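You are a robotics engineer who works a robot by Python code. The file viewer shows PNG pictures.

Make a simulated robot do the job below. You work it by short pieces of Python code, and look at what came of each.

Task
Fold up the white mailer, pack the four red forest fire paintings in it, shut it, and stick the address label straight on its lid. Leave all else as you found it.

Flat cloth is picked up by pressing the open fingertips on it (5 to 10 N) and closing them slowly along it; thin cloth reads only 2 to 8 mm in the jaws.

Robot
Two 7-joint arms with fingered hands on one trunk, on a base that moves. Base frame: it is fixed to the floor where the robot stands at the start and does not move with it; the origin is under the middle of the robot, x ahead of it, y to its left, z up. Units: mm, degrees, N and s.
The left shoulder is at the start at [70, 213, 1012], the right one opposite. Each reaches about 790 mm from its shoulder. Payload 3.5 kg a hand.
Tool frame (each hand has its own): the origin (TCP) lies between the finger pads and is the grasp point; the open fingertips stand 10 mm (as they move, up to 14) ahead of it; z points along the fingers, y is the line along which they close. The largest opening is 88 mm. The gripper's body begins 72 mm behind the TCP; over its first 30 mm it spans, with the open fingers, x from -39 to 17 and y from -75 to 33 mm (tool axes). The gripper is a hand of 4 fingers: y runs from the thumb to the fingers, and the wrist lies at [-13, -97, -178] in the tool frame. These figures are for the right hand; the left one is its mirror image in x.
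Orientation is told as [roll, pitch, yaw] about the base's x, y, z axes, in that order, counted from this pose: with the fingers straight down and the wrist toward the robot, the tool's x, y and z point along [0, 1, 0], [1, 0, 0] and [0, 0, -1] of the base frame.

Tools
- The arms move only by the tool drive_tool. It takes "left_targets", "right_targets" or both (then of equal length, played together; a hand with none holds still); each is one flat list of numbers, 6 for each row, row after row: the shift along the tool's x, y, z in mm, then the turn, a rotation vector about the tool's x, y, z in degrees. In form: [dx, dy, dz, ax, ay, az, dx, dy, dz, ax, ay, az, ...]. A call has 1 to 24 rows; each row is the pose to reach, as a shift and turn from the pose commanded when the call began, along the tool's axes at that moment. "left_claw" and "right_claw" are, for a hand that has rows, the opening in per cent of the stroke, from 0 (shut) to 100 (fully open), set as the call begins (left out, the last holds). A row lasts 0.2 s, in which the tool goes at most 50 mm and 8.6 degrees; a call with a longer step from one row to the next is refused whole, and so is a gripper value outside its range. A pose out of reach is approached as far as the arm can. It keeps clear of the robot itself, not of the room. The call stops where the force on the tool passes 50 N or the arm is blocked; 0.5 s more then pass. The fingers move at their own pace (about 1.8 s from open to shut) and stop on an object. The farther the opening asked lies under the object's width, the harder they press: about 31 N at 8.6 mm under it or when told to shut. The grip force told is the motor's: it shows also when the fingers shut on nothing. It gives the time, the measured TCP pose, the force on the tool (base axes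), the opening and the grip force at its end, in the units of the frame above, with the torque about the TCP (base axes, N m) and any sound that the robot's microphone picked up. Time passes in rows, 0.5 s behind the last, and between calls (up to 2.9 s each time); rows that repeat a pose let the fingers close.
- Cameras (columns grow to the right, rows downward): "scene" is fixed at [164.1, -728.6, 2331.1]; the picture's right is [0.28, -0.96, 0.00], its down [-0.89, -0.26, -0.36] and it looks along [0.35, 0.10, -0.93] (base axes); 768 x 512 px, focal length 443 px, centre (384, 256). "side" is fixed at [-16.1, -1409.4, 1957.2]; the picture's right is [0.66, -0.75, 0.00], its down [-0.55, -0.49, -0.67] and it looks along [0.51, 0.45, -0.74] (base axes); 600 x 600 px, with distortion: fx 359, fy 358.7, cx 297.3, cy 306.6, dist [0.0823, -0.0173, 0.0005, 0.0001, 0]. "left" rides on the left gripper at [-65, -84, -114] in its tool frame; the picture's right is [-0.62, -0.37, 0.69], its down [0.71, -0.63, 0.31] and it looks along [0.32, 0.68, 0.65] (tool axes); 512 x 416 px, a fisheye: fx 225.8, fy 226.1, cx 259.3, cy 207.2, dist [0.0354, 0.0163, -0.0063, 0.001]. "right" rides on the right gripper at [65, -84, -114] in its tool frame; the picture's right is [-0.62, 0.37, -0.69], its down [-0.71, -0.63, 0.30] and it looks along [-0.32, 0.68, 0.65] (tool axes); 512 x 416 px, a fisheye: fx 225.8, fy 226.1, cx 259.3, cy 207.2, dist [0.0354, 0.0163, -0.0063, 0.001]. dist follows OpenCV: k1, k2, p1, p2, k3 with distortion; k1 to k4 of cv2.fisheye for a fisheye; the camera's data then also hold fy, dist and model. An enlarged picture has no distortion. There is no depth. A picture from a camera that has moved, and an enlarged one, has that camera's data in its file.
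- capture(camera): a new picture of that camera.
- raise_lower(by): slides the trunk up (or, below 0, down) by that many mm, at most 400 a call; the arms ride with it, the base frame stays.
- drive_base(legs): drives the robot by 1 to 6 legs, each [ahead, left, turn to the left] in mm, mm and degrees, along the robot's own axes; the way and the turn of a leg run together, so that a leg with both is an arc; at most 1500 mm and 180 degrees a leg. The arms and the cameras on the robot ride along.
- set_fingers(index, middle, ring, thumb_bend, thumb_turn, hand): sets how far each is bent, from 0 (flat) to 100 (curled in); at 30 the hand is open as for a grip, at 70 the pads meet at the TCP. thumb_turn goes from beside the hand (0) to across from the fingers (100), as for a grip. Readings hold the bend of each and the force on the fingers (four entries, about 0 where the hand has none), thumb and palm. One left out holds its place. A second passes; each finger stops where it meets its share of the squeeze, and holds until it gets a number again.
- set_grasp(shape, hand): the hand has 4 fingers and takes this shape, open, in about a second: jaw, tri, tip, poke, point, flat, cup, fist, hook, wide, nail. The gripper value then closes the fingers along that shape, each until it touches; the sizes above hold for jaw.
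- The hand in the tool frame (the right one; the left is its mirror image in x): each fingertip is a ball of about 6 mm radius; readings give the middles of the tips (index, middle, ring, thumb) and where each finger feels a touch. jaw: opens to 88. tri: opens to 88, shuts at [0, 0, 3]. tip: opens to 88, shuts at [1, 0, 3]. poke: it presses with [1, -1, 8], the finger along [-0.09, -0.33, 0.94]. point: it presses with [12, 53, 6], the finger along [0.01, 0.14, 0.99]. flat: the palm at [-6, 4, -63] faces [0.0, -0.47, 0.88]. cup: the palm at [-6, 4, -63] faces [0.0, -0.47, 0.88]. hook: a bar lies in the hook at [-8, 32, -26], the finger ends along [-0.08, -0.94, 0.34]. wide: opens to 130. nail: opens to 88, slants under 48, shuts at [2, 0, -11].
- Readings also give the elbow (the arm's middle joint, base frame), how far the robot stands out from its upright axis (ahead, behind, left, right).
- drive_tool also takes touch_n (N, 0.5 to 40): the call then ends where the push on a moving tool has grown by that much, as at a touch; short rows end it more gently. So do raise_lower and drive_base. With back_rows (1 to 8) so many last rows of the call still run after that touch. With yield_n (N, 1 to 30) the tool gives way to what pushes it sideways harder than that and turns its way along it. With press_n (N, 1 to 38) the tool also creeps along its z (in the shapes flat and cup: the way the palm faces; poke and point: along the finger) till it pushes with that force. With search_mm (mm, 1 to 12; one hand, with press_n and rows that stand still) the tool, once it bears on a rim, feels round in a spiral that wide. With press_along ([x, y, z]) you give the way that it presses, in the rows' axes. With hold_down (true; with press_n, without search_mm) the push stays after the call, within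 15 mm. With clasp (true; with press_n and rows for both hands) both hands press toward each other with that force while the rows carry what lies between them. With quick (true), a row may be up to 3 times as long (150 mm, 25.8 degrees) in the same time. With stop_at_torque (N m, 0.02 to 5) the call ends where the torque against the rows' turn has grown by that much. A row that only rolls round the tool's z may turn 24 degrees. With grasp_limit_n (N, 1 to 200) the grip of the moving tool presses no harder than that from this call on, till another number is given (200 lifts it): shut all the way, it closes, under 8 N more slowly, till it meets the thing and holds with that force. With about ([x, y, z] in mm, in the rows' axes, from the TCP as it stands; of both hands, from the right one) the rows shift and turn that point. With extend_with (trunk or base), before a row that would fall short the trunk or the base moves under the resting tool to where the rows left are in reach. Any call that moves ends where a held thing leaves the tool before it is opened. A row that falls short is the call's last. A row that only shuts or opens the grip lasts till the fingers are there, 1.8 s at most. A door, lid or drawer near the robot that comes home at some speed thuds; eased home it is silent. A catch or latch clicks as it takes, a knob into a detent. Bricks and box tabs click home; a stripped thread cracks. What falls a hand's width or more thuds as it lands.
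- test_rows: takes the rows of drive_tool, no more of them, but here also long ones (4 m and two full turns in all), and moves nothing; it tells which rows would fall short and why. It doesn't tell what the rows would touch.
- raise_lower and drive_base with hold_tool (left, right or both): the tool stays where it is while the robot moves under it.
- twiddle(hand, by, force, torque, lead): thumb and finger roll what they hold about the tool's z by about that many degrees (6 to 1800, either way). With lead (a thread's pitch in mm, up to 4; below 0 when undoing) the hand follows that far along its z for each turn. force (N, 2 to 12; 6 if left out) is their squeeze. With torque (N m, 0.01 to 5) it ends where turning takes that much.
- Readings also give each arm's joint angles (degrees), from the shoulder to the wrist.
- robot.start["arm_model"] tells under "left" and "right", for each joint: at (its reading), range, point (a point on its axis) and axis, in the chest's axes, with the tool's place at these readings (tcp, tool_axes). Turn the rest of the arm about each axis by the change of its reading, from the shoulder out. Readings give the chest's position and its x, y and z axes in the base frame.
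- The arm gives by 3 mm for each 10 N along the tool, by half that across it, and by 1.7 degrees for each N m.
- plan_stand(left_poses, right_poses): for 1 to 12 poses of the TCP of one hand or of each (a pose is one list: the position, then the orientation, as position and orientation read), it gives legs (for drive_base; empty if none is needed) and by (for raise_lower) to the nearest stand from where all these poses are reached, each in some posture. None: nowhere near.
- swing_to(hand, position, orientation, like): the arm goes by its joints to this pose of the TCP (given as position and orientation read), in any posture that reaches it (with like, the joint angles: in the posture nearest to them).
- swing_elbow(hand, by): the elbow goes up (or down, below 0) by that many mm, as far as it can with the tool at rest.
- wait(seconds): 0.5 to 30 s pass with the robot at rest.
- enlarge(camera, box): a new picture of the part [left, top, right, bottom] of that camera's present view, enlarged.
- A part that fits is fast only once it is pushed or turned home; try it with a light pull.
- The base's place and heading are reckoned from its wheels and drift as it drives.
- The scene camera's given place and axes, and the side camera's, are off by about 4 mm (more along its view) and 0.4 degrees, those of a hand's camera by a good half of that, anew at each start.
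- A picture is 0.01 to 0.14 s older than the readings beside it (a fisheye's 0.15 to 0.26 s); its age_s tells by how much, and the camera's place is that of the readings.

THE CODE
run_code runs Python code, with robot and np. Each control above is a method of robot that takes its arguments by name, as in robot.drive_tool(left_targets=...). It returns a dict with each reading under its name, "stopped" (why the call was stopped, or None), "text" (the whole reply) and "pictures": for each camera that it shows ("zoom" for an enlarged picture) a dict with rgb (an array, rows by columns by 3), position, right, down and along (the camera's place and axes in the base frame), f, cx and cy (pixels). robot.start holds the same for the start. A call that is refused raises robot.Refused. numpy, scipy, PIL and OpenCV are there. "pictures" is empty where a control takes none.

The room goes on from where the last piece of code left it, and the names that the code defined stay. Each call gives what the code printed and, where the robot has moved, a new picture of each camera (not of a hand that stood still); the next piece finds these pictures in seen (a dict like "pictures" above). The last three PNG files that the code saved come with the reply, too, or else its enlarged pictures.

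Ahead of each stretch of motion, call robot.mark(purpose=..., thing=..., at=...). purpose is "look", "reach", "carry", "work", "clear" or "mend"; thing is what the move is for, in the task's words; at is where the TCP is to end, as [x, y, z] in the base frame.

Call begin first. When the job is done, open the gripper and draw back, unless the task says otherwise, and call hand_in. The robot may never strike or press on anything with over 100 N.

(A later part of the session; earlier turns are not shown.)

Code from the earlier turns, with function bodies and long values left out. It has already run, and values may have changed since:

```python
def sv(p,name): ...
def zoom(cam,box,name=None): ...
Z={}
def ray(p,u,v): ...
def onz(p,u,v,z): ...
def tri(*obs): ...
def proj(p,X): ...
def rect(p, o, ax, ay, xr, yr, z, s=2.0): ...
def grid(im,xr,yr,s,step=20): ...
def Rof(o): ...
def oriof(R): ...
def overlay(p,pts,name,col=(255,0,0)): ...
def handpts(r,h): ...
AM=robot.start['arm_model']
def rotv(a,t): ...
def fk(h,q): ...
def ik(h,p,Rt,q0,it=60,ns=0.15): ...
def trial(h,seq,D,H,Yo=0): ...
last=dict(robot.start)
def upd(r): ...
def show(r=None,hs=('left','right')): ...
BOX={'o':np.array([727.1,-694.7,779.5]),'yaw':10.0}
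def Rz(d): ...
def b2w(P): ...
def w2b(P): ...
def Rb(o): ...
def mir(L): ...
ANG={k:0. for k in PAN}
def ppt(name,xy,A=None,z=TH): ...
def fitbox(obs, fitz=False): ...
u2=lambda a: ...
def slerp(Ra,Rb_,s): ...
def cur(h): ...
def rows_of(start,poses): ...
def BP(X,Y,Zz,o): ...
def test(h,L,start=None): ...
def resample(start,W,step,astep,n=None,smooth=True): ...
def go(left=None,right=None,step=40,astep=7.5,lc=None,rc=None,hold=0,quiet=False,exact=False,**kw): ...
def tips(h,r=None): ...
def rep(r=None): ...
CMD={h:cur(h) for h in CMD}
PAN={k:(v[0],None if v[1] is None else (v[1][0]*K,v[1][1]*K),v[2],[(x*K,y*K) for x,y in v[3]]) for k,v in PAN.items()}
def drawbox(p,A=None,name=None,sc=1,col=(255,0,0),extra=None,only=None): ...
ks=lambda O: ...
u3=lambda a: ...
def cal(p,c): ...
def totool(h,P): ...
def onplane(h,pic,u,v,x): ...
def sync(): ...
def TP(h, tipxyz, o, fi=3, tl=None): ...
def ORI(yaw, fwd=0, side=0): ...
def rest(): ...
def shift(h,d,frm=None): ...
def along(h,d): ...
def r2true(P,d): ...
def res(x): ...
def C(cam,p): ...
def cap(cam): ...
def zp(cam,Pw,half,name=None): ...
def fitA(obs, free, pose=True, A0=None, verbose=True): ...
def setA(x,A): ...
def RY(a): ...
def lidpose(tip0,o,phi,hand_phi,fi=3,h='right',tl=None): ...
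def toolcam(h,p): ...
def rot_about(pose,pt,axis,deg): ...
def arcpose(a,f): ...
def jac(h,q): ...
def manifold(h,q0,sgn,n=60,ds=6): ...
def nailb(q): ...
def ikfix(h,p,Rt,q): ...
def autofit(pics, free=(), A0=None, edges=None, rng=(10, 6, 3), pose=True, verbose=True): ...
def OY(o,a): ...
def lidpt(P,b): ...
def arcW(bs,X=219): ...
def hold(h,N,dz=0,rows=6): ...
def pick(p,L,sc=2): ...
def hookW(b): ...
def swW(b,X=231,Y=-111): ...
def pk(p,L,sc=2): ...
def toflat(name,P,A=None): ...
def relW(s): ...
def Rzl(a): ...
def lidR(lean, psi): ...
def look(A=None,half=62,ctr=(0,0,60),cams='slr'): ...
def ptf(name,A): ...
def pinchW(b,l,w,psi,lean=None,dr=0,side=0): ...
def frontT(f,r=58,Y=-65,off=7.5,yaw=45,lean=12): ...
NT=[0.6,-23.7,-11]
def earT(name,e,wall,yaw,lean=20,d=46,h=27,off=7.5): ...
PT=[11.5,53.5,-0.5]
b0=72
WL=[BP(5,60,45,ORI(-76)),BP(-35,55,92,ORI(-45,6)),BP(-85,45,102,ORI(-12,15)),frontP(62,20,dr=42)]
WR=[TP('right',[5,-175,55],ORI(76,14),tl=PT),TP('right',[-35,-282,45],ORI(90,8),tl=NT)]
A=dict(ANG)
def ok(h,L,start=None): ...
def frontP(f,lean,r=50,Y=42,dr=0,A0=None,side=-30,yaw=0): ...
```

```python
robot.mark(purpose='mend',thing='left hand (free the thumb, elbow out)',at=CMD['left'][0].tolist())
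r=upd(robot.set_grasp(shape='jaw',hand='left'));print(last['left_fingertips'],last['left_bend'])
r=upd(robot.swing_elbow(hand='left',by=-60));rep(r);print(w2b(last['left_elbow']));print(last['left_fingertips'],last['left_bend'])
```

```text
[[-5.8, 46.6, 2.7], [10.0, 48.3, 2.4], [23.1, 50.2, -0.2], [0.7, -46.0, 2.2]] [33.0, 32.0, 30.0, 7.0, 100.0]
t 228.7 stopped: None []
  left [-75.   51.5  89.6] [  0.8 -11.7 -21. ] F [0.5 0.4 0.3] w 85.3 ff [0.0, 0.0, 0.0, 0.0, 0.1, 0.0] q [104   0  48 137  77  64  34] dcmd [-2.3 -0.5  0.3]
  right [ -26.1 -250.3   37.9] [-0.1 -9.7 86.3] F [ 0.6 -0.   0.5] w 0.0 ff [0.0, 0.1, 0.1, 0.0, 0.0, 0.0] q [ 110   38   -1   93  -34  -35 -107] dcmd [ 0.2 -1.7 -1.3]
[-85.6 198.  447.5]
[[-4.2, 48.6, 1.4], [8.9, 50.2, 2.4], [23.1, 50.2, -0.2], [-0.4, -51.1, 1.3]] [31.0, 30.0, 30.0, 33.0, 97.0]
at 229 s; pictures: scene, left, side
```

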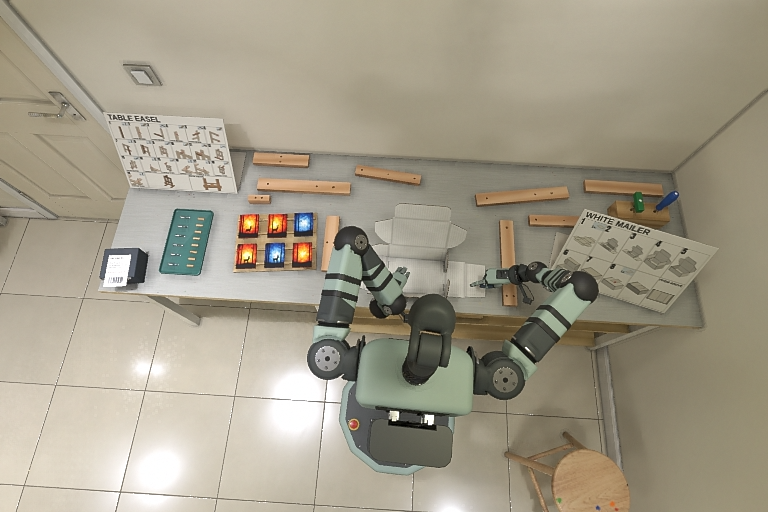

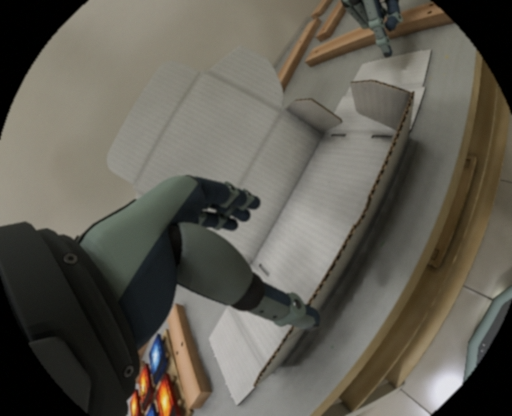

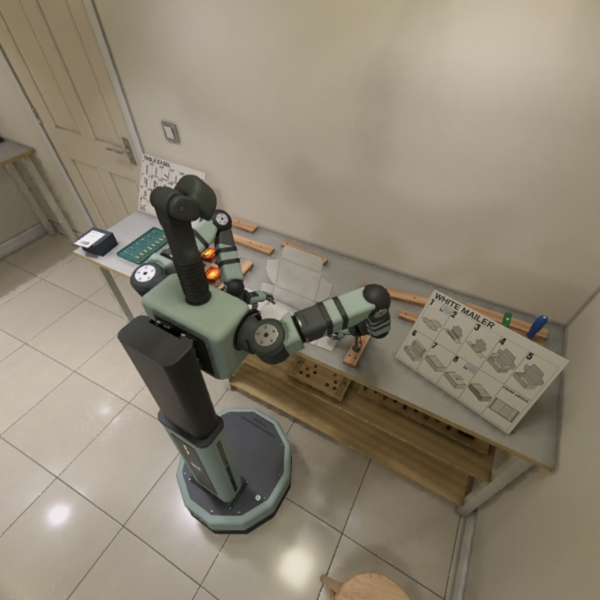

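```python
print(AM['left']['range'])
rest()
for side,lean,yaw,Y in [(-10,5,-5,55),(-20,5,-5,55),(-20,9,-8,60),(-30,10,-5,50),(0,3,-5,60)]:
    L=[frontP(62,lean,dr=38,side=side,yaw=yaw,Y=Y),frontP(62,lean,side=side,yaw=yaw,Y=Y),frontP(88,lean-26,side=side,yaw=yaw,Y=Y)]
    L.append(shift('left',[0,0,25],L[-1]))
    print(side,lean,yaw,Y,w2b(L[1][0]+L[1][1]@[13,-97,-178]),ok('left',L))
    q=last['left_joint angles']
    for w in L:
        q,e,m,_=ik('left',w[0],w[1],q);print('   ',np.round(q),round(e,1),round(m))
```

```text
[[-66.0, 170.0], [-23.0, 147.0], [-147.0, 147.0], [2.0, 144.0], [-84.0, 84.0], [-115.0, 115.0], [-172.0, 172.0]]
-10 5 -5 55 [-198.2  108.8  212. ] True
    [169. -19.  37.  17.   0. -81.  49.] 761.0 1
    [170. -18.  47.  17.  -0. -74.  56.] 723.6 0
    [170. -17.  58.  17.  -0. -75.  61.] 747.9 0
    [170. -16.  65.  17.  -0. -76.  63.] 771.2 0
-20 5 -5 55 [-194.7  138.5  201.7] True
    [170. -19.  40.  17.   0. -76.  51.] 740.3 0
    [170. -18.  50.  17.  -0. -68.  60.] 704.5 0
    [170. -17.  61.  17.  -0. -70.  65.] 731.0 0
    [169. -16.  66.  17.  -0. -71.  68.] 751.7 1
left left hand would fall short: row 1 (row 1: the arm would meet the robot's body; short by 12.0 mm and 7.0 degrees; another posture of the arm reaches the last pose; with extend_with the robot looks for a place from which the rows are in reach)
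-20 9 -8 60 [-200.7  150.3  193.5] False
    [170. -19.  40.  17.   0. -74.  49.] 730.2 0
    [170. -18.  49.  17.  -0. -66.  57.] 694.5 0
    [170. -17.  60.  17.  -0. -67.  62.] 722.5 0
    [169. -16.  66.  17.  -0. -69.  64.] 744.2 1
left left hand would fall short: row 1 (row 1: the arm can't take that pose from this posture; short by 25.0 mm and 20.0 degrees; another posture of the arm reaches the last pose; with extend_with the robot looks for a place from which the rows are in reach)
-30 10 -5 50 [-202.8  162.   176.2] False
    [170. -18.  42.  18.  -0. -69.  54.] 721.1 0
    [170. -18.  50.  18.  -0. -61.  63.] 685.8 0
    [170. -17.  61.  18.  -0. -62.  69.] 711.6 0
    [169. -16.  66.  18.  -0. -63.  72.] 731.4 1
0 3 -5 60 [-195.3   82.2  220.8] True
    [169. -19.  34.  17.   0. -85.  46.] 778.9 1
    [170. -18.  43.  17.   0. -80.  52.] 742.0 0
    [170. -17.  56.  17.   0. -81.  56.] 764.4 0
    [170. -17.  63.  17.   0. -82.  57.] 788.5 0
at 229 s; pictures: scene, side
```

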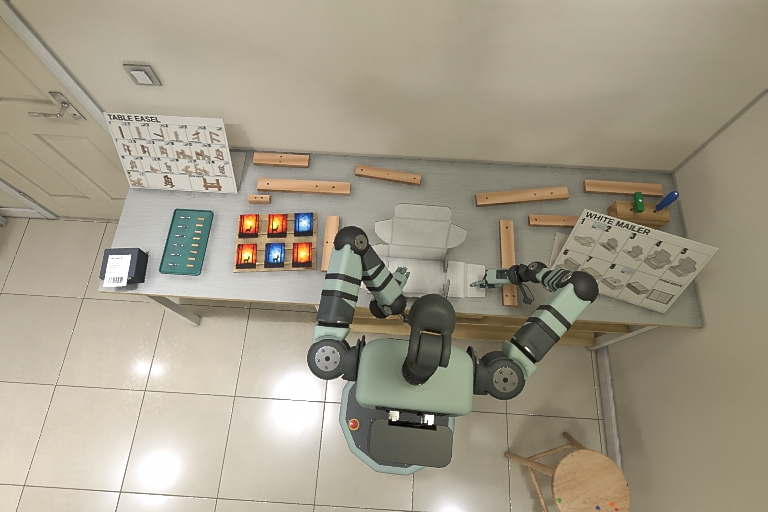

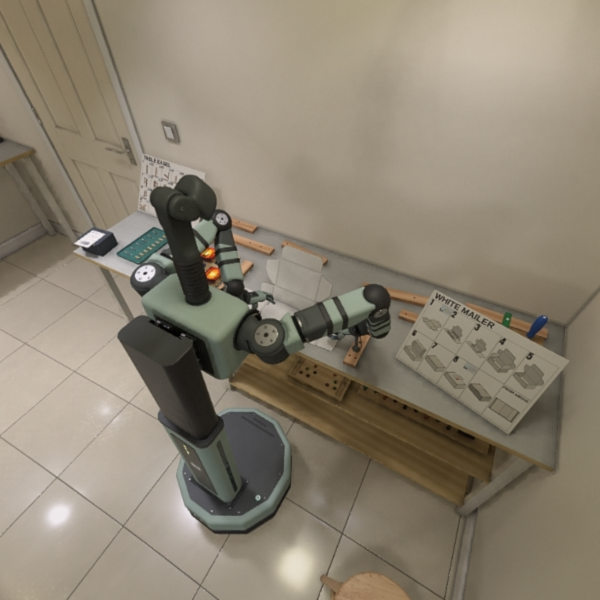

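```python
kw=dict(side=-14,yaw=-4,Y=55)
WL=[frontP(62,5,dr=36,**kw),frontP(62,5,dr=15,**kw),frontP(62,5,**kw)]
WR=[TP('right',[-35,-268,50],ORI(90,8),tl=NT)]
assert ok('left',WL+[frontP(88,-21,**kw)]) and ok('right',WR)
robot.mark(purpose='reach',thing='front wall of the mailer',at=WL[-1][0].tolist())
r=go(left=WL,right=WR,step=14,astep=5,lc=55,quiet=True)
r=upd(robot.set_grasp(shape='nail',hand='right'))
r=go(left=[WL[-1]],right=[WR[-1]],exact=True,lc=0,rc=40)
r=upd(robot.set_fingers(index=93,hand='right'))
print(last['left_fingertips']);print(toflat('front',tips('left')))
look(None,62,(0,-30,30))
```

```text
t 234.2 stopped: None ["left joints allow a turn about the tool's z of: [0.0, 0.0]", "right joints allow a turn about the tool's z of: [100.0, -110.0]"]
  left [-92.   54.3  48. ] [-14.6  -5.3  -3.8] F [ 2.2 -0.3  3. ] w 1.7 ff [15.9, 10.5, 5.0, 0.1, 28.1, 0.0] q [105  -5  35 135  53  66  45] dcmd [-1.3 -1.4  0. ]
  right [ -34.7 -245.    40.3] [-0.  -8.3 90.1] F [-1.3  1.2 -0.3] w 34.0 ff [0.1, 0.1, 0.0, 0.1, 0.1, 0.0] q [ 112   36   -2   95  -33  -36 -109] dcmd [-0.3 -2.  -2.1]
[[-4.8, 2.9, 2.8], [6.9, 4.1, 2.0], [24.4, 2.2, 0.3], [-0.2, -6.7, 1.3]]
[[-118.2   49.9    3.8]
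 [-115.4   61.3    4.7]
 [-113.    78.8    2.9]
 [-122.    55.4   -4.6]]
at 236 s; pictures: scene, right, left, side, s.png, l.png, r.png
```

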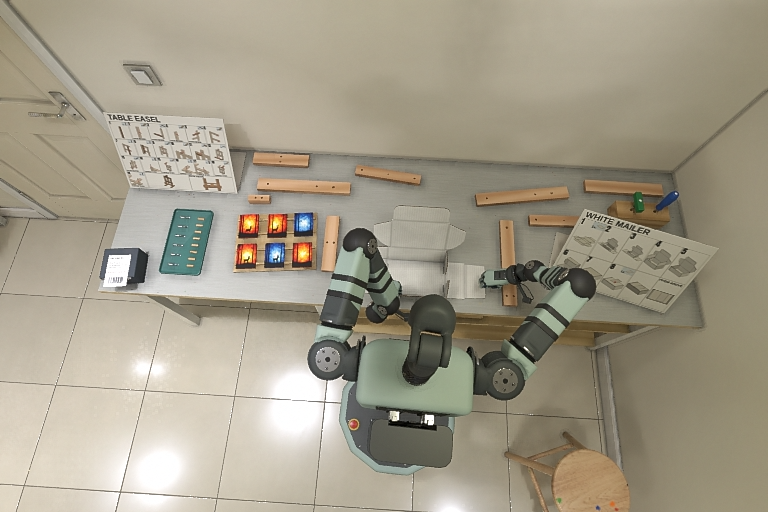

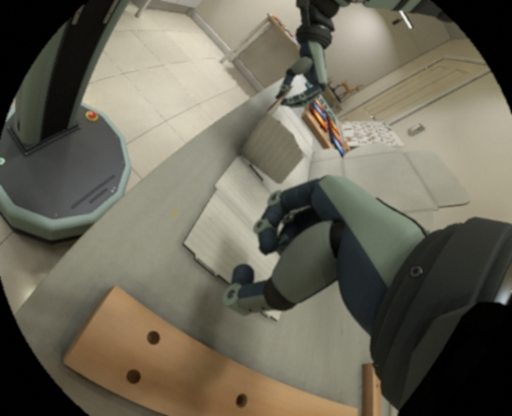

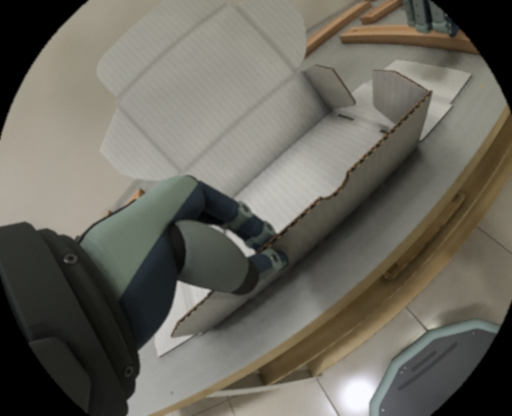

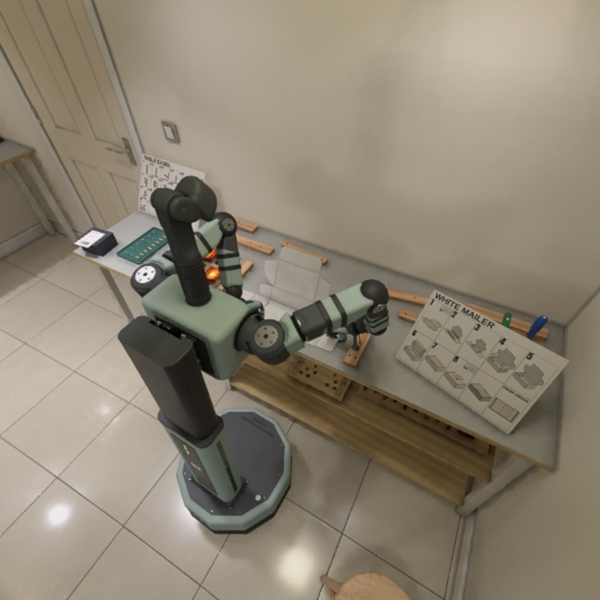

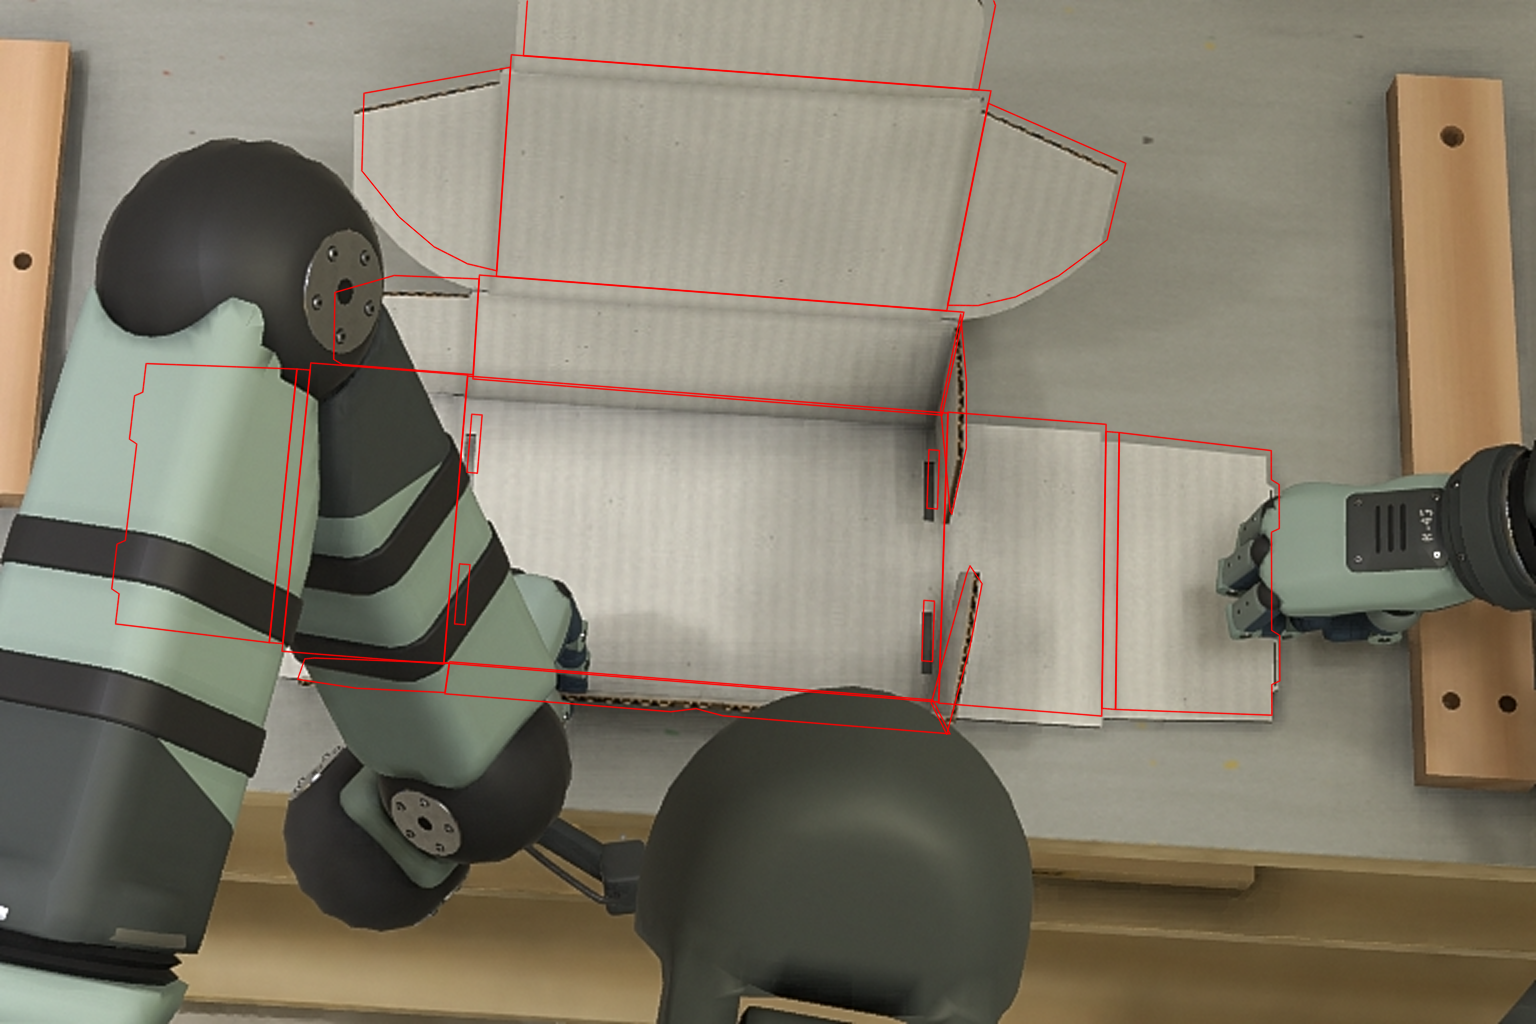

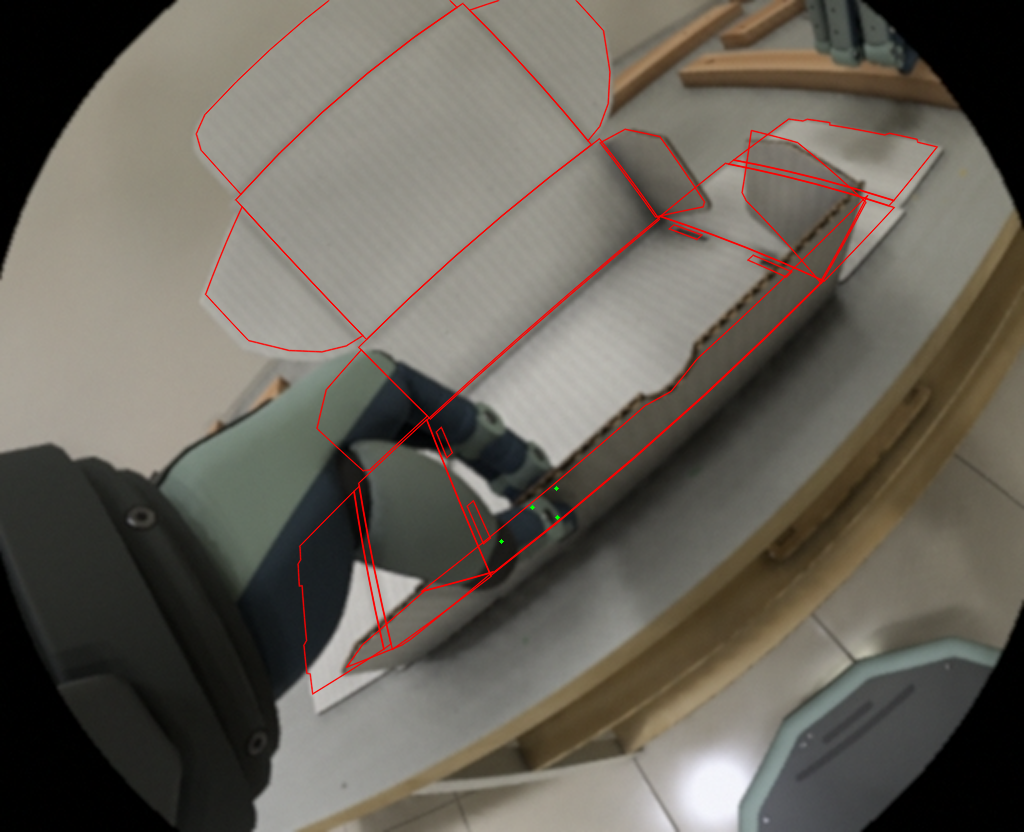

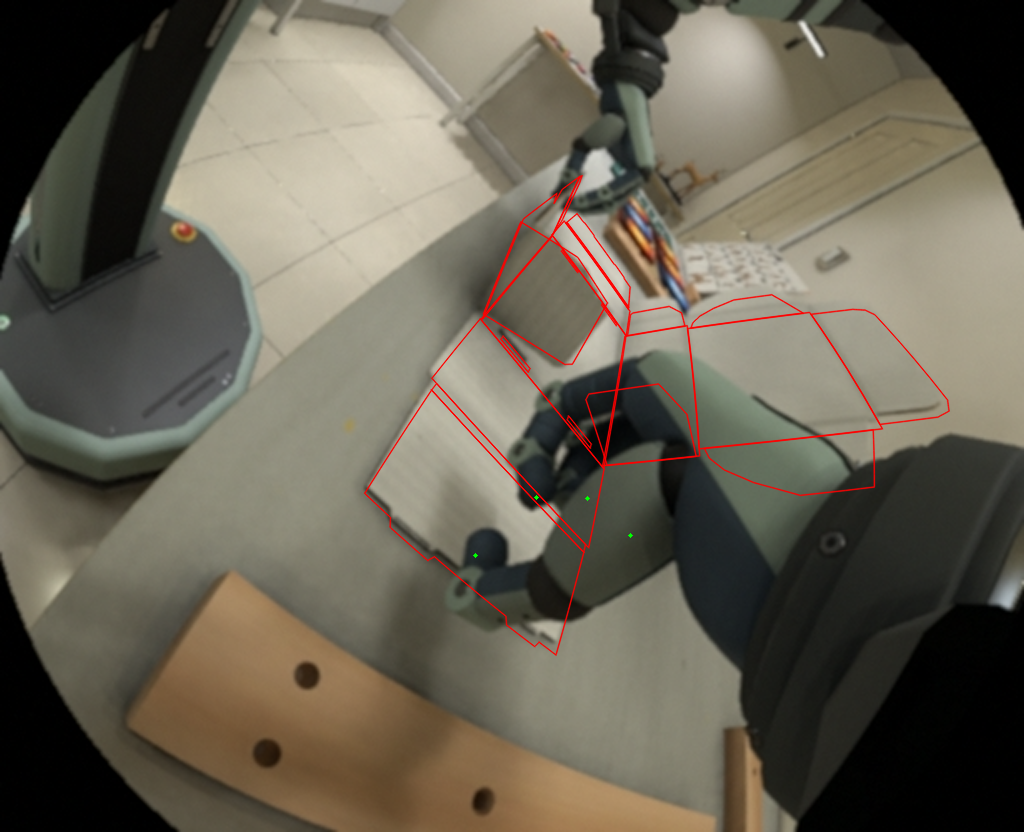

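```python
obs=pk(Z['s'],[(929,491,'bottom',(35.2,-102)),(927,642,'bottom',(-35.2,-102)),(1101,726,'outR',(-67.5,-177.9)),(1101,432,'outR',(67.5,-177.9)),(1267,456,'inR',(61.1,-251.4)),(1272,721,'inR',(-61.1,-251.4)),(354,113,'wingL',(238,157.2)),(1117,173,'wingR',(238,-157.2)),(470,296,'beL',(133.1,105)),(303,682,'feL',(-117.3,167.6)),(975,570,'feR',(-72.9,-167.6)),(947,522,'beR',(72.9,-167.6))])
obs+=pk(Z['l'],[(862,182,'front',(-135.5,-105)),(345,668,'feL',(-117.3,167.6)),(317,712,'inL',(-61.1,251.4)),(944,147,'inR',(-61.1,-251.4))])
x,A1=fitA(obs,['front','back','feR','beR'],A0=ANG,pose=True);setA(x,A1)
def attach(h,name,A=None,pose=None):
    R,t=ptf(name,A or ANG);p,Rh=pose or CMD[h];Rz0=Rz(BOX['yaw'])
    return R.T@(w2b(p)-t),R.T@Rz0.T@Rh
def carried(att,name,A):
    R,t=ptf(name,A);return b2w(R@att[0]+t),Rz(BOX['yaw'])@R@att[1]
attL=attach('left','front');print(attL[0])
def AA(**k):
    A=dict(ANG);A.update(k);return A
f0=ANG['front']
def lifted(pitch,f): return AA(front=f,pitch=pitch,dz=67*np.sin(np.radians(pitch))+0.5)
for p in (0,5,10): print(ppt('bottom',[[-67,0],[67,0]],lifted(p,85),0), ppt('inR',[[-35,-255],[-54,-251]],lifted(p,85),0))
WL=[carried(attL,'front',AA(front=f0+6,dz=0.5)),carried(attL,'front',lifted(5,78)),carried(attL,'front',lifted(10,77))]
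for w in WL: print(w2b(w[0]),oriof(Rz(-BOX['yaw'])@w[1]))
print(ok('left',WL))
```

```text
pose [ 695.6 -722.7   12. ] angles {'front': 70.7, 'back': 69.8, 'feR': 76.7, 'beR': 88.0} 
res [ 0.5 -0.3  0.3  0.2  0.7 -0.5  0.2  0.2  0.1 -0.   0.3  0.1  0.4  0.1  0.6 -0.7  1.   0.4 -1.9  1.1 -0.4  2.1 -0.   1.3 -1.7 -0.2 -1.1  1.5 -1.2 -0.9 -2.2  0.1]
[-116.5   56.7    2.1]
[[-67.    0.    0.5]
 [ 67.    0.    0.5]] [[ -35.  -255.     0.5]
 [ -54.  -251.     0.5]]
[[-66.7   0.   12.2]
 [ 66.7   0.    0.5]] [[ -34.9 -255.     9.4]
 [ -53.8 -251.    11. ]]
[[-66.    0.   23.8]
 [ 66.    0.    0.5]] [[ -34.5 -255.    18.2]
 [ -53.2 -251.    21.5]]
[-77.4  56.7  49.9] [-14.5   1.   -5. ]
[-71.7  56.7  62.4] [-15.1   7.3  -5. ]
[-67.4  56.7  74.2] [-15.4  11.3  -5.1]
True
at 236 s; pictures: scene, side
```

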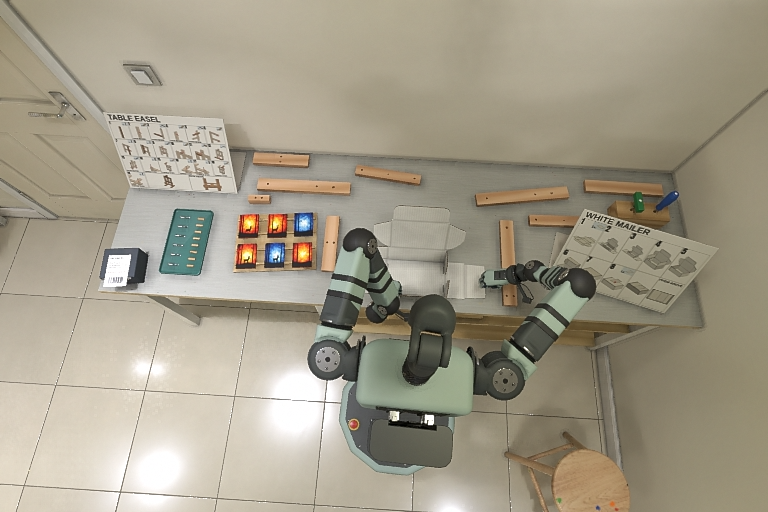

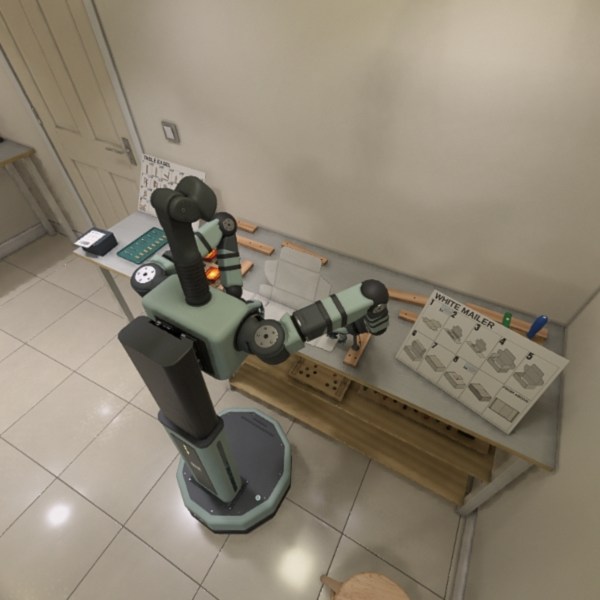

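```python
def lifted(pitch,roll,f): return AA(front=f,pitch=pitch,roll=roll,dz=67*abs(np.sin(np.radians(pitch)))+107*abs(np.sin(np.radians(roll)))+0.3)
A=lifted(5,-3,80);print(ppt('inR',[[-35,-255]],A,0))
WL=[carried(attL,'front',lifted(2,-1,76)),carried(attL,'front',A)]
WR=[TP('right',[-35,-284,34],ORI(90,16),tl=NT),TP('right',[-35,-272,22],ORI(90,20),tl=NT)]
assert ok('left',WL) and ok('right',WR)
for w in WR: print(w2b(w[0]+w[1]@[0,-57,-50]),w2b(w[0]+w[1]@[0,-75,-72]),w2b(w[0]+w[1]@[65,-84,-114]))
# the wooden bar's height
Pb=tri([(Z['r'],230/2,572/2),(Z['s'],1418/2,775/2)]) if False else None
```

```text
[[ -34.9 -254.5   28.1]]
[ -34.4 -326.8   62.3] [ -34.4 -350.1   78.5] [ -99.4 -370.4  116.4]
[ -34.4 -316.6   47.3] [ -34.4 -341.1   61.8] [ -99.4 -363.9   98.2]
at 236 s; pictures: scene, side
```

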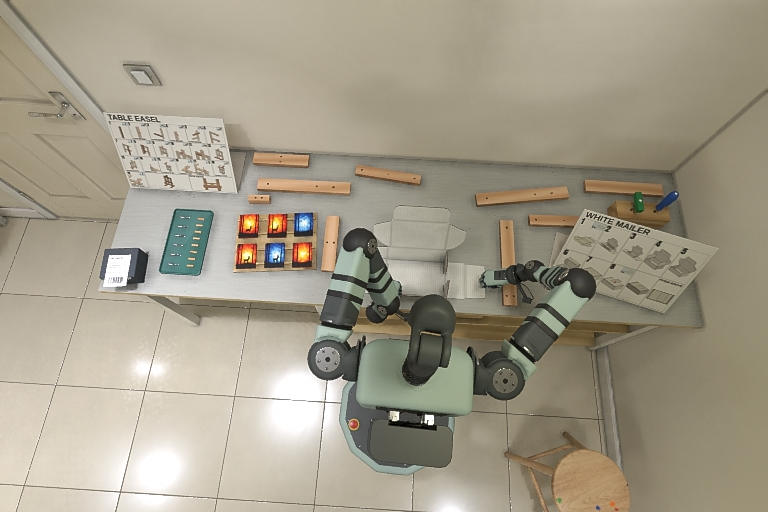

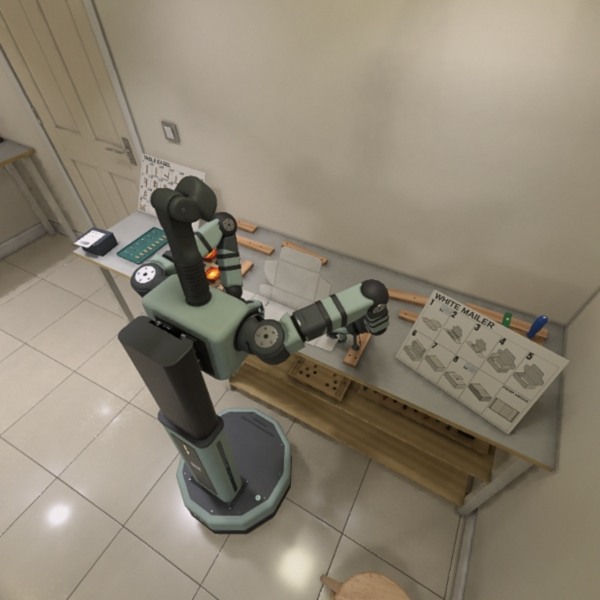

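```python
for o in [((Z['r'],153/2,337*2/2/1),(Z['s'],1451/2,700/2))]: pass
h1=tri((Z['r'],306/2,676/2),(Z['s'],1451/2,700/2));h2=tri((Z['r'],482/2,800/2),(Z['s'],1451/2,136/2))
print(w2b(h1[0]),h1[1])
h3=tri((Z['r'],267/2,753/2),(Z['s'],1508/2,704/2));print(w2b(h3[0]),h3[1])
print(w2b(onz(Z['r'],230/2,572/2,799.8+w2b(h1[0])[2])),w2b(onz(Z['s'],1424/2,775/2,799.8+w2b(h1[0])[2])))
```

```text
[ -53.2 -322.3   27.1] [1.1, 1.1]
[ -56.2 -344.1   35.9] [1.1, 1.1]
[ -82.7 -312.3   27.1] [ -88.2 -309.4   27.1]
at 236 s; pictures: none, as the robot has not moved
```

```python
A=lifted(6,-3.6,80);print(ppt('inR',[[-35,-255]],A,0))
WL=[carried(attL,'front',lifted(3,-1.5,76)),carried(attL,'front',A)]
WR=[TP('right',[-35,-268,38],ORI(90,15),tl=NT),TP('right',[-35,-266,25],ORI(90,20),tl=NT)]
assert ok('left',WL) and ok('right',WR)
robot.mark(purpose='work',thing='right side wall of the mailer (lift its edge)',at=WL[-1][0].tolist())
r=go(left=WL,right=WR,step=7,astep=3)
print(tips('right'))
look(A,62,(0,-60,30))
```

```text
[[ -34.8 -254.3   33.7]]
t 237.8 stopped: None ["left joints allow a turn about the tool's z of: [200.0, -220.0]", "right joints allow a turn about the tool's z of: [350.0, -110.0]"]
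  left [-70.9  59.5  66.4] [-19.2   9.9  -5.4] F [-0.4  0.4  0.5] w 0.1 ff [15.9, 6.4, 5.0, 0.0, 27.8, 0.0] q [117  11  27 133  14  39   7] dcmd [-1.9 -0.7 -1.3]
  right [ -34.3 -241.4   21.7] [ -0.1 -20.2  90. ] F [ 0.6 -0.6 -0.5] w 15.0 ff [0.1, 0.0, 0.0, 0.1, 0.0, 0.0] q [  98   44    8   83  -42  -46 -107] dcmd [ 0.1 -1.4 -1. ]
[[ -37.5 -265.7   53.5]
 [ -27.2 -257.9   58.5]
 [ -12.7 -263.8   63.6]
 [ -35.2 -267.6   23.9]]
at 238 s; pictures: scene, right, left, side, s.png, l.png, r.png
```

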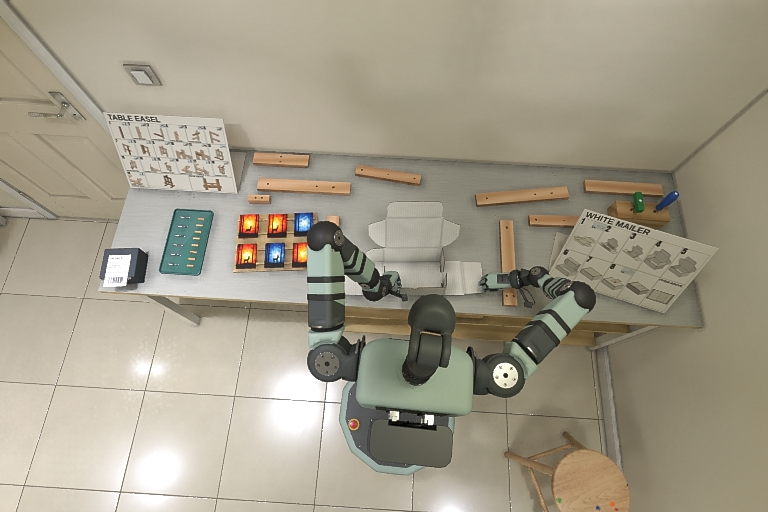

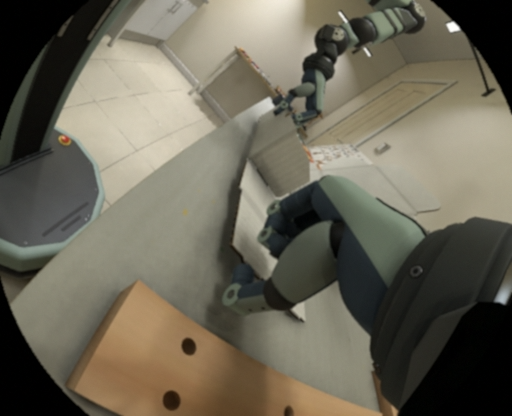

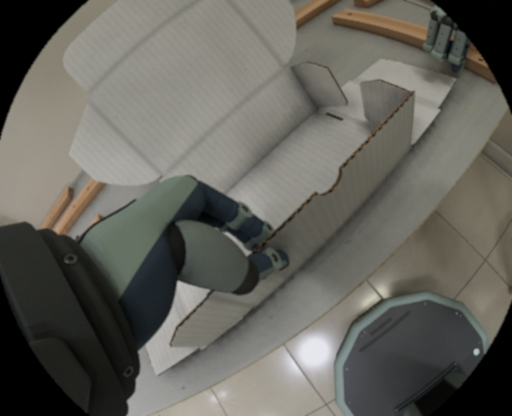

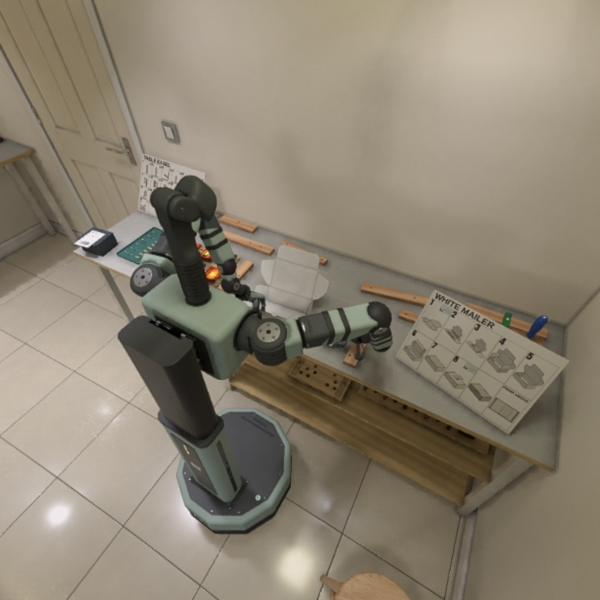

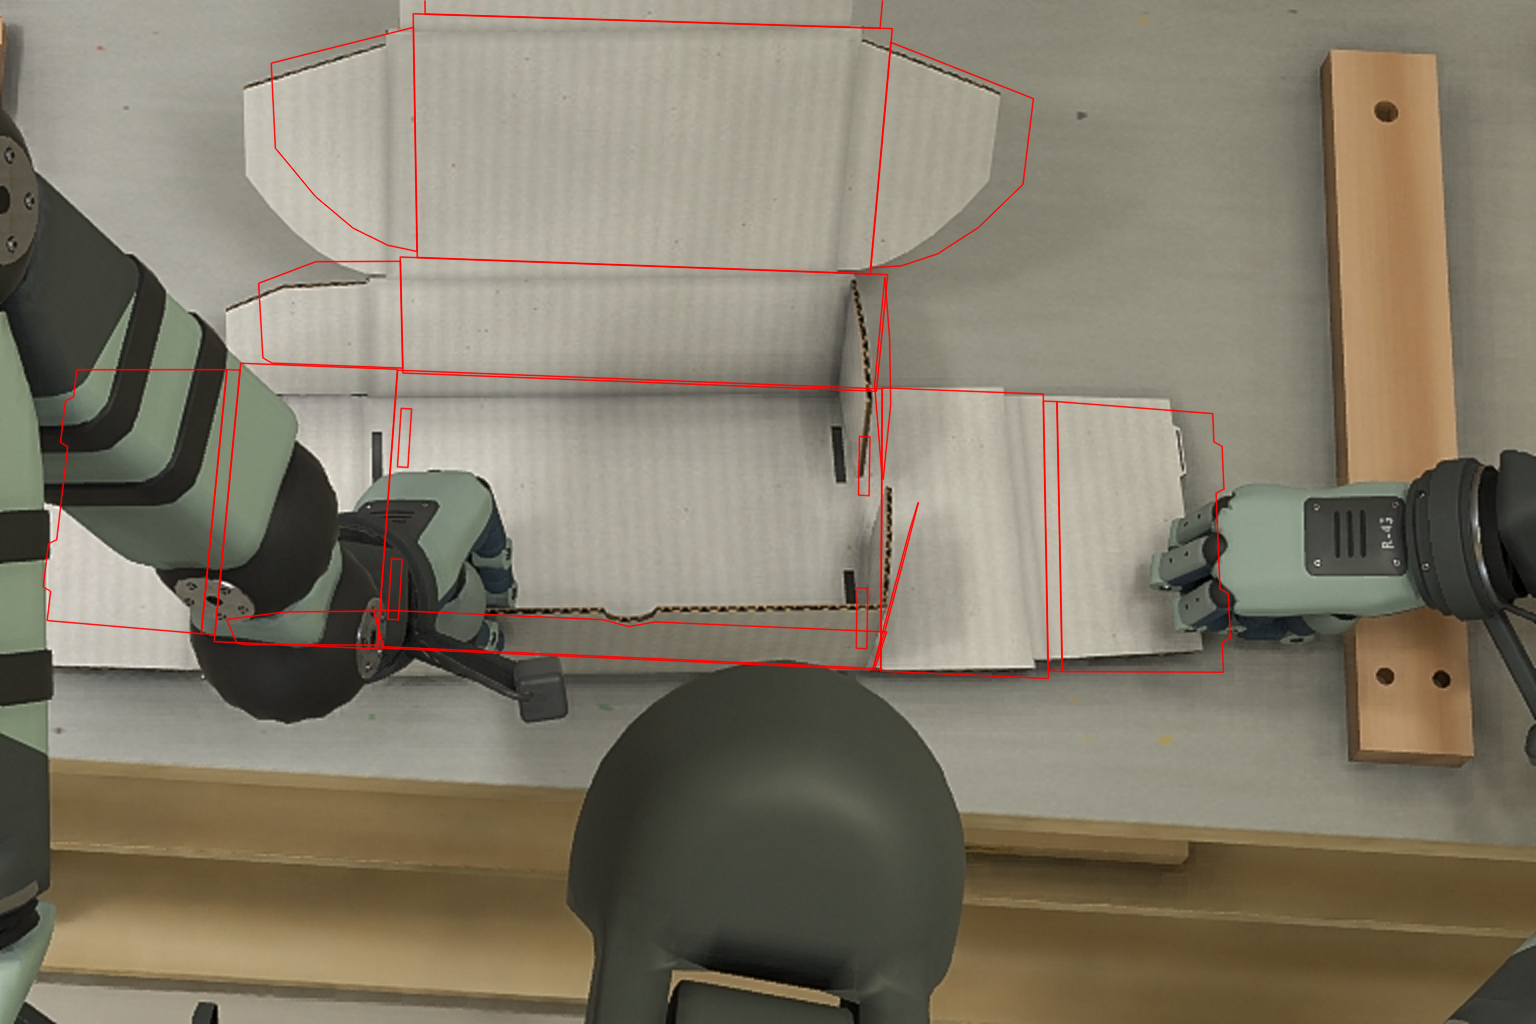

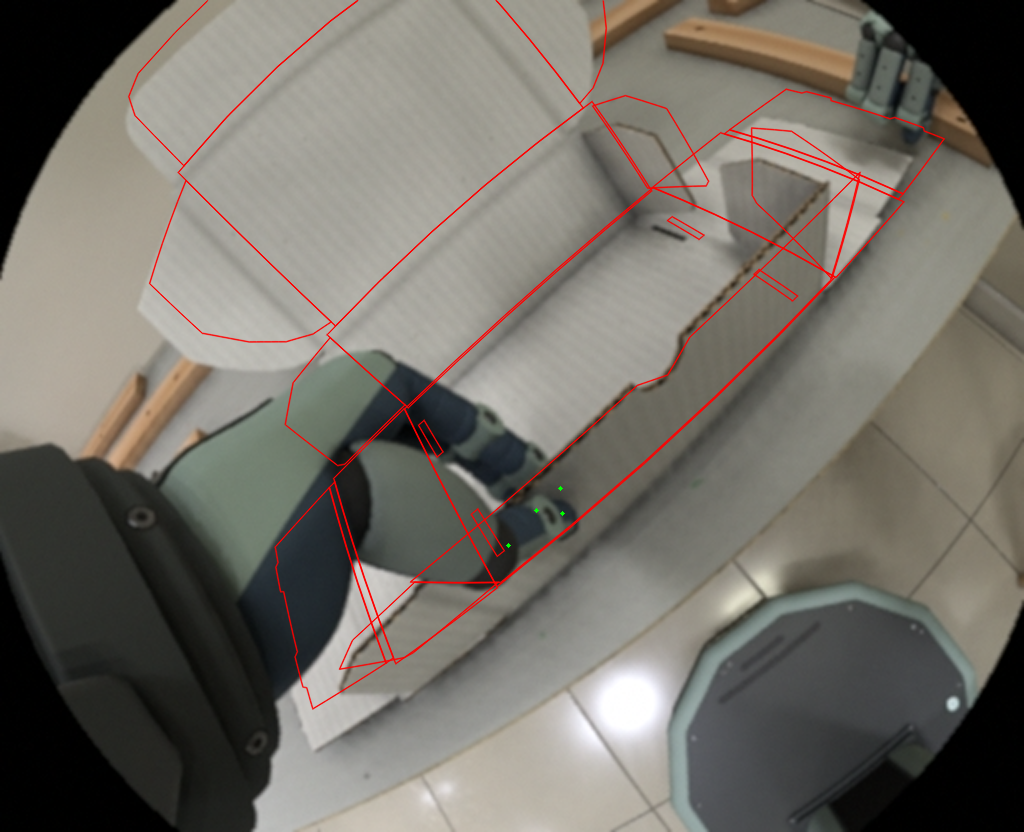

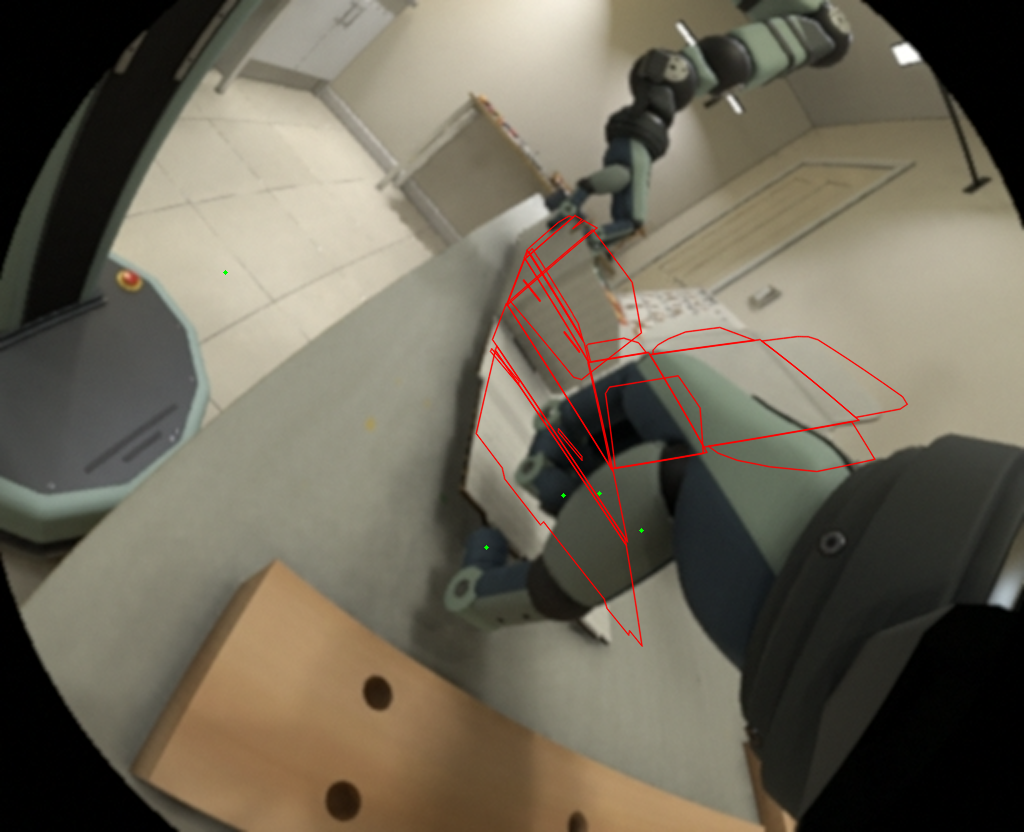

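```python
obs=pk(Z['s'],[(838,454,'bottom',(35.2,-102)),(1003,388,'outR',(67.5,-177.9)),(1034,668,'outR',(-67.5,-177.9)),(1169,399,'inR',(61.1,-251.4)),(1202,650,'inR',(-61.1,-251.4)),(244,88,'wingL',(238,157.2)),(1000,94,'wingR',(238,-157.2)),(368,282,'beL',(133.1,105)),(226,311,'beL',(117.3,167.6)),(884,606,'front',(-135.5,-105)),(630,610,'front',(-135.5,0)),(203,677,'outL',(-67.5,177.9))])
obs+=pk(Z['l'],[(827,183,'front',(-135.5,-105)),(341,686,'feL',(-117.3,167.6)),(314,750,'inL',(-61.1,251.4)),(911,158,'inR',(-61.1,-251.4)),(669,233,'bottom',(35.2,-102))])
obs+=pk(Z['r'],[(464,490,'inR',(-61.1,-251.4)),(608,642,'inR',(61.1,-251.4))])
x,A1=fitA(obs,['front','back','roll','pitch','dz','outR','outL'],A0=A,pose=True)
setA(x,A1)
print(ppt('inR',[[-61,-251],[-35,-255],[0,-251],[61,-251]],ANG,0));print(ppt('bottom',PAN['bottom'][3],ANG,0));print(tips('right')[3],oriof(Rz(-BOX['yaw'])@CMD['right'][1]))
print(attach('left','front'),attL)
drawbox(Z['r'],ANG,'r.png',2,extra=handpts(last,'right'));
```

```text
pose [ 689.7 -714.9   16.4] angles {'front': 87.5, 'back': 69.1, 'roll': 0.2, 'pitch': 7.1, 'dz': 6.4, 'outR': 0.7, 'outL': -1.2} 
res [-0.   0.6 -0.3  0.1 -0.7 -0.5 -0.3 -0.2 -0.1  0.3  0.2 -0.1  0.2 -0.6  0.6  0.9 -0.   0.9 -0.1  0.7 -0.1  0.   0.1 -0.  -1.3 -0.1 -1.1  1.3 -0.  -0.8  1.3 -0.3 -0.8  0.  -1.1  0.4  1.3  3.9]
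[[ -60.3 -251.    14.6]
 [ -34.5 -255.    11.4]
 [   0.2 -251.     7.1]
 [  60.8 -251.    -0.4]]
[[ -66.5 -107.5   14.2]
 [  66.5 -107.4   -2.3]
 [  66.5  107.5   -1.4]
 [ -66.5  107.4   15.1]]
[ -51.9 -273.3   23.9] [  0.  -20.   85.7]
(array([-119.2,   56.3,    2.5]), array([[ 0.3,  0.1,  0.9],
       [ 0.9, -0.2, -0.3],
       [ 0.1,  1. , -0.1]])) (array([-116.5,   56.7,    2.1]), array([[ 0.3,  0.2,  0.9],
       [ 1. , -0.1, -0.2],
       [ 0. ,  1. , -0.3]]))
at 238 s; pictures: r.png
```

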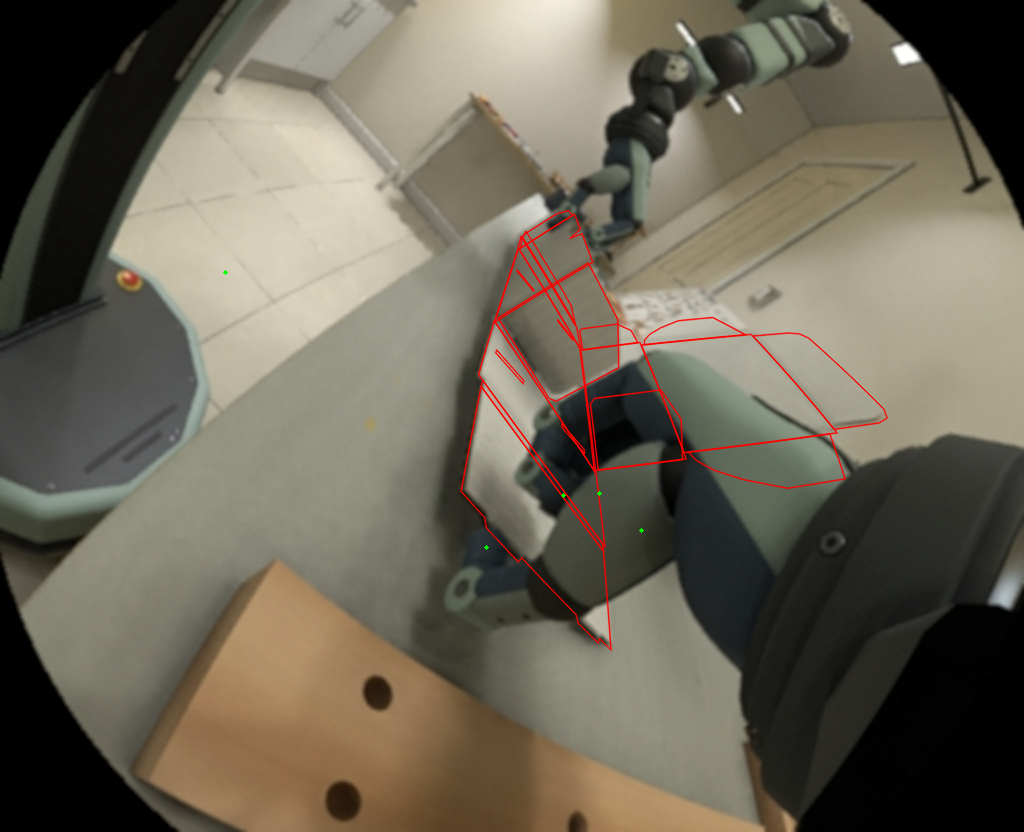

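```python
WL=[shift('left',[1.5,0,9]),shift('left',[3.5,0,19])]
WR=[TP('right',[-42,-270,20],ORI(88,20),tl=NT),TP('right',[-36,-264,16.5],ORI(89,20),tl=NT)]
assert ok('left',WL) and ok('right',WR)
r=go(left=WL,right=WR,step=6,astep=3,quiet=True)
A=AA(pitch=14.5,dz=16.5,front=80,roll=0,outR=0,outL=0)
Z['r']=cap('right');drawbox(Z['r'],A,'r0.png',2,extra=handpts(last,'right'));rep()
print(ppt('inR',[[-61,-251],[-35,-255]],A,0),tips('right')[3])
look(A,62,(0,-60,30),'l')
```

```text
t 239.1 stopped: None ["left joints allow a turn about the tool's z of: [200.0, -210.0]", "right joints allow a turn about the tool's z of: [350.0, -110.0]"]
  left [-59.7  56.3  84.9] [-19.3  10.1  -9.8] F [-0.8  0.6  0.7] w 0.3 ff [18.3, 3.0, 4.5, 0.0, 26.2, 0.0] q [122  11  28 134  15  36   9] dcmd [-2.4  0.2 -1.8]
  right [ -35.7 -240.4   14.6] [  0.2 -20.5  88.7] F [-0.4 -0.7 -0.3] w 15.0 ff [0.4, 0.0, 0.0, 0.0, 0.0, 0.1] q [  94   41   13   76  -42  -50 -105] dcmd [-0.8 -2.4  0.4]
[[ -59.1 -251.    31.8]
 [ -33.9 -255.    25.3]] [ -37.2 -266.6   16.7]
at 239 s; pictures: scene, right, left, side, r0.png, s.png, l.png
```

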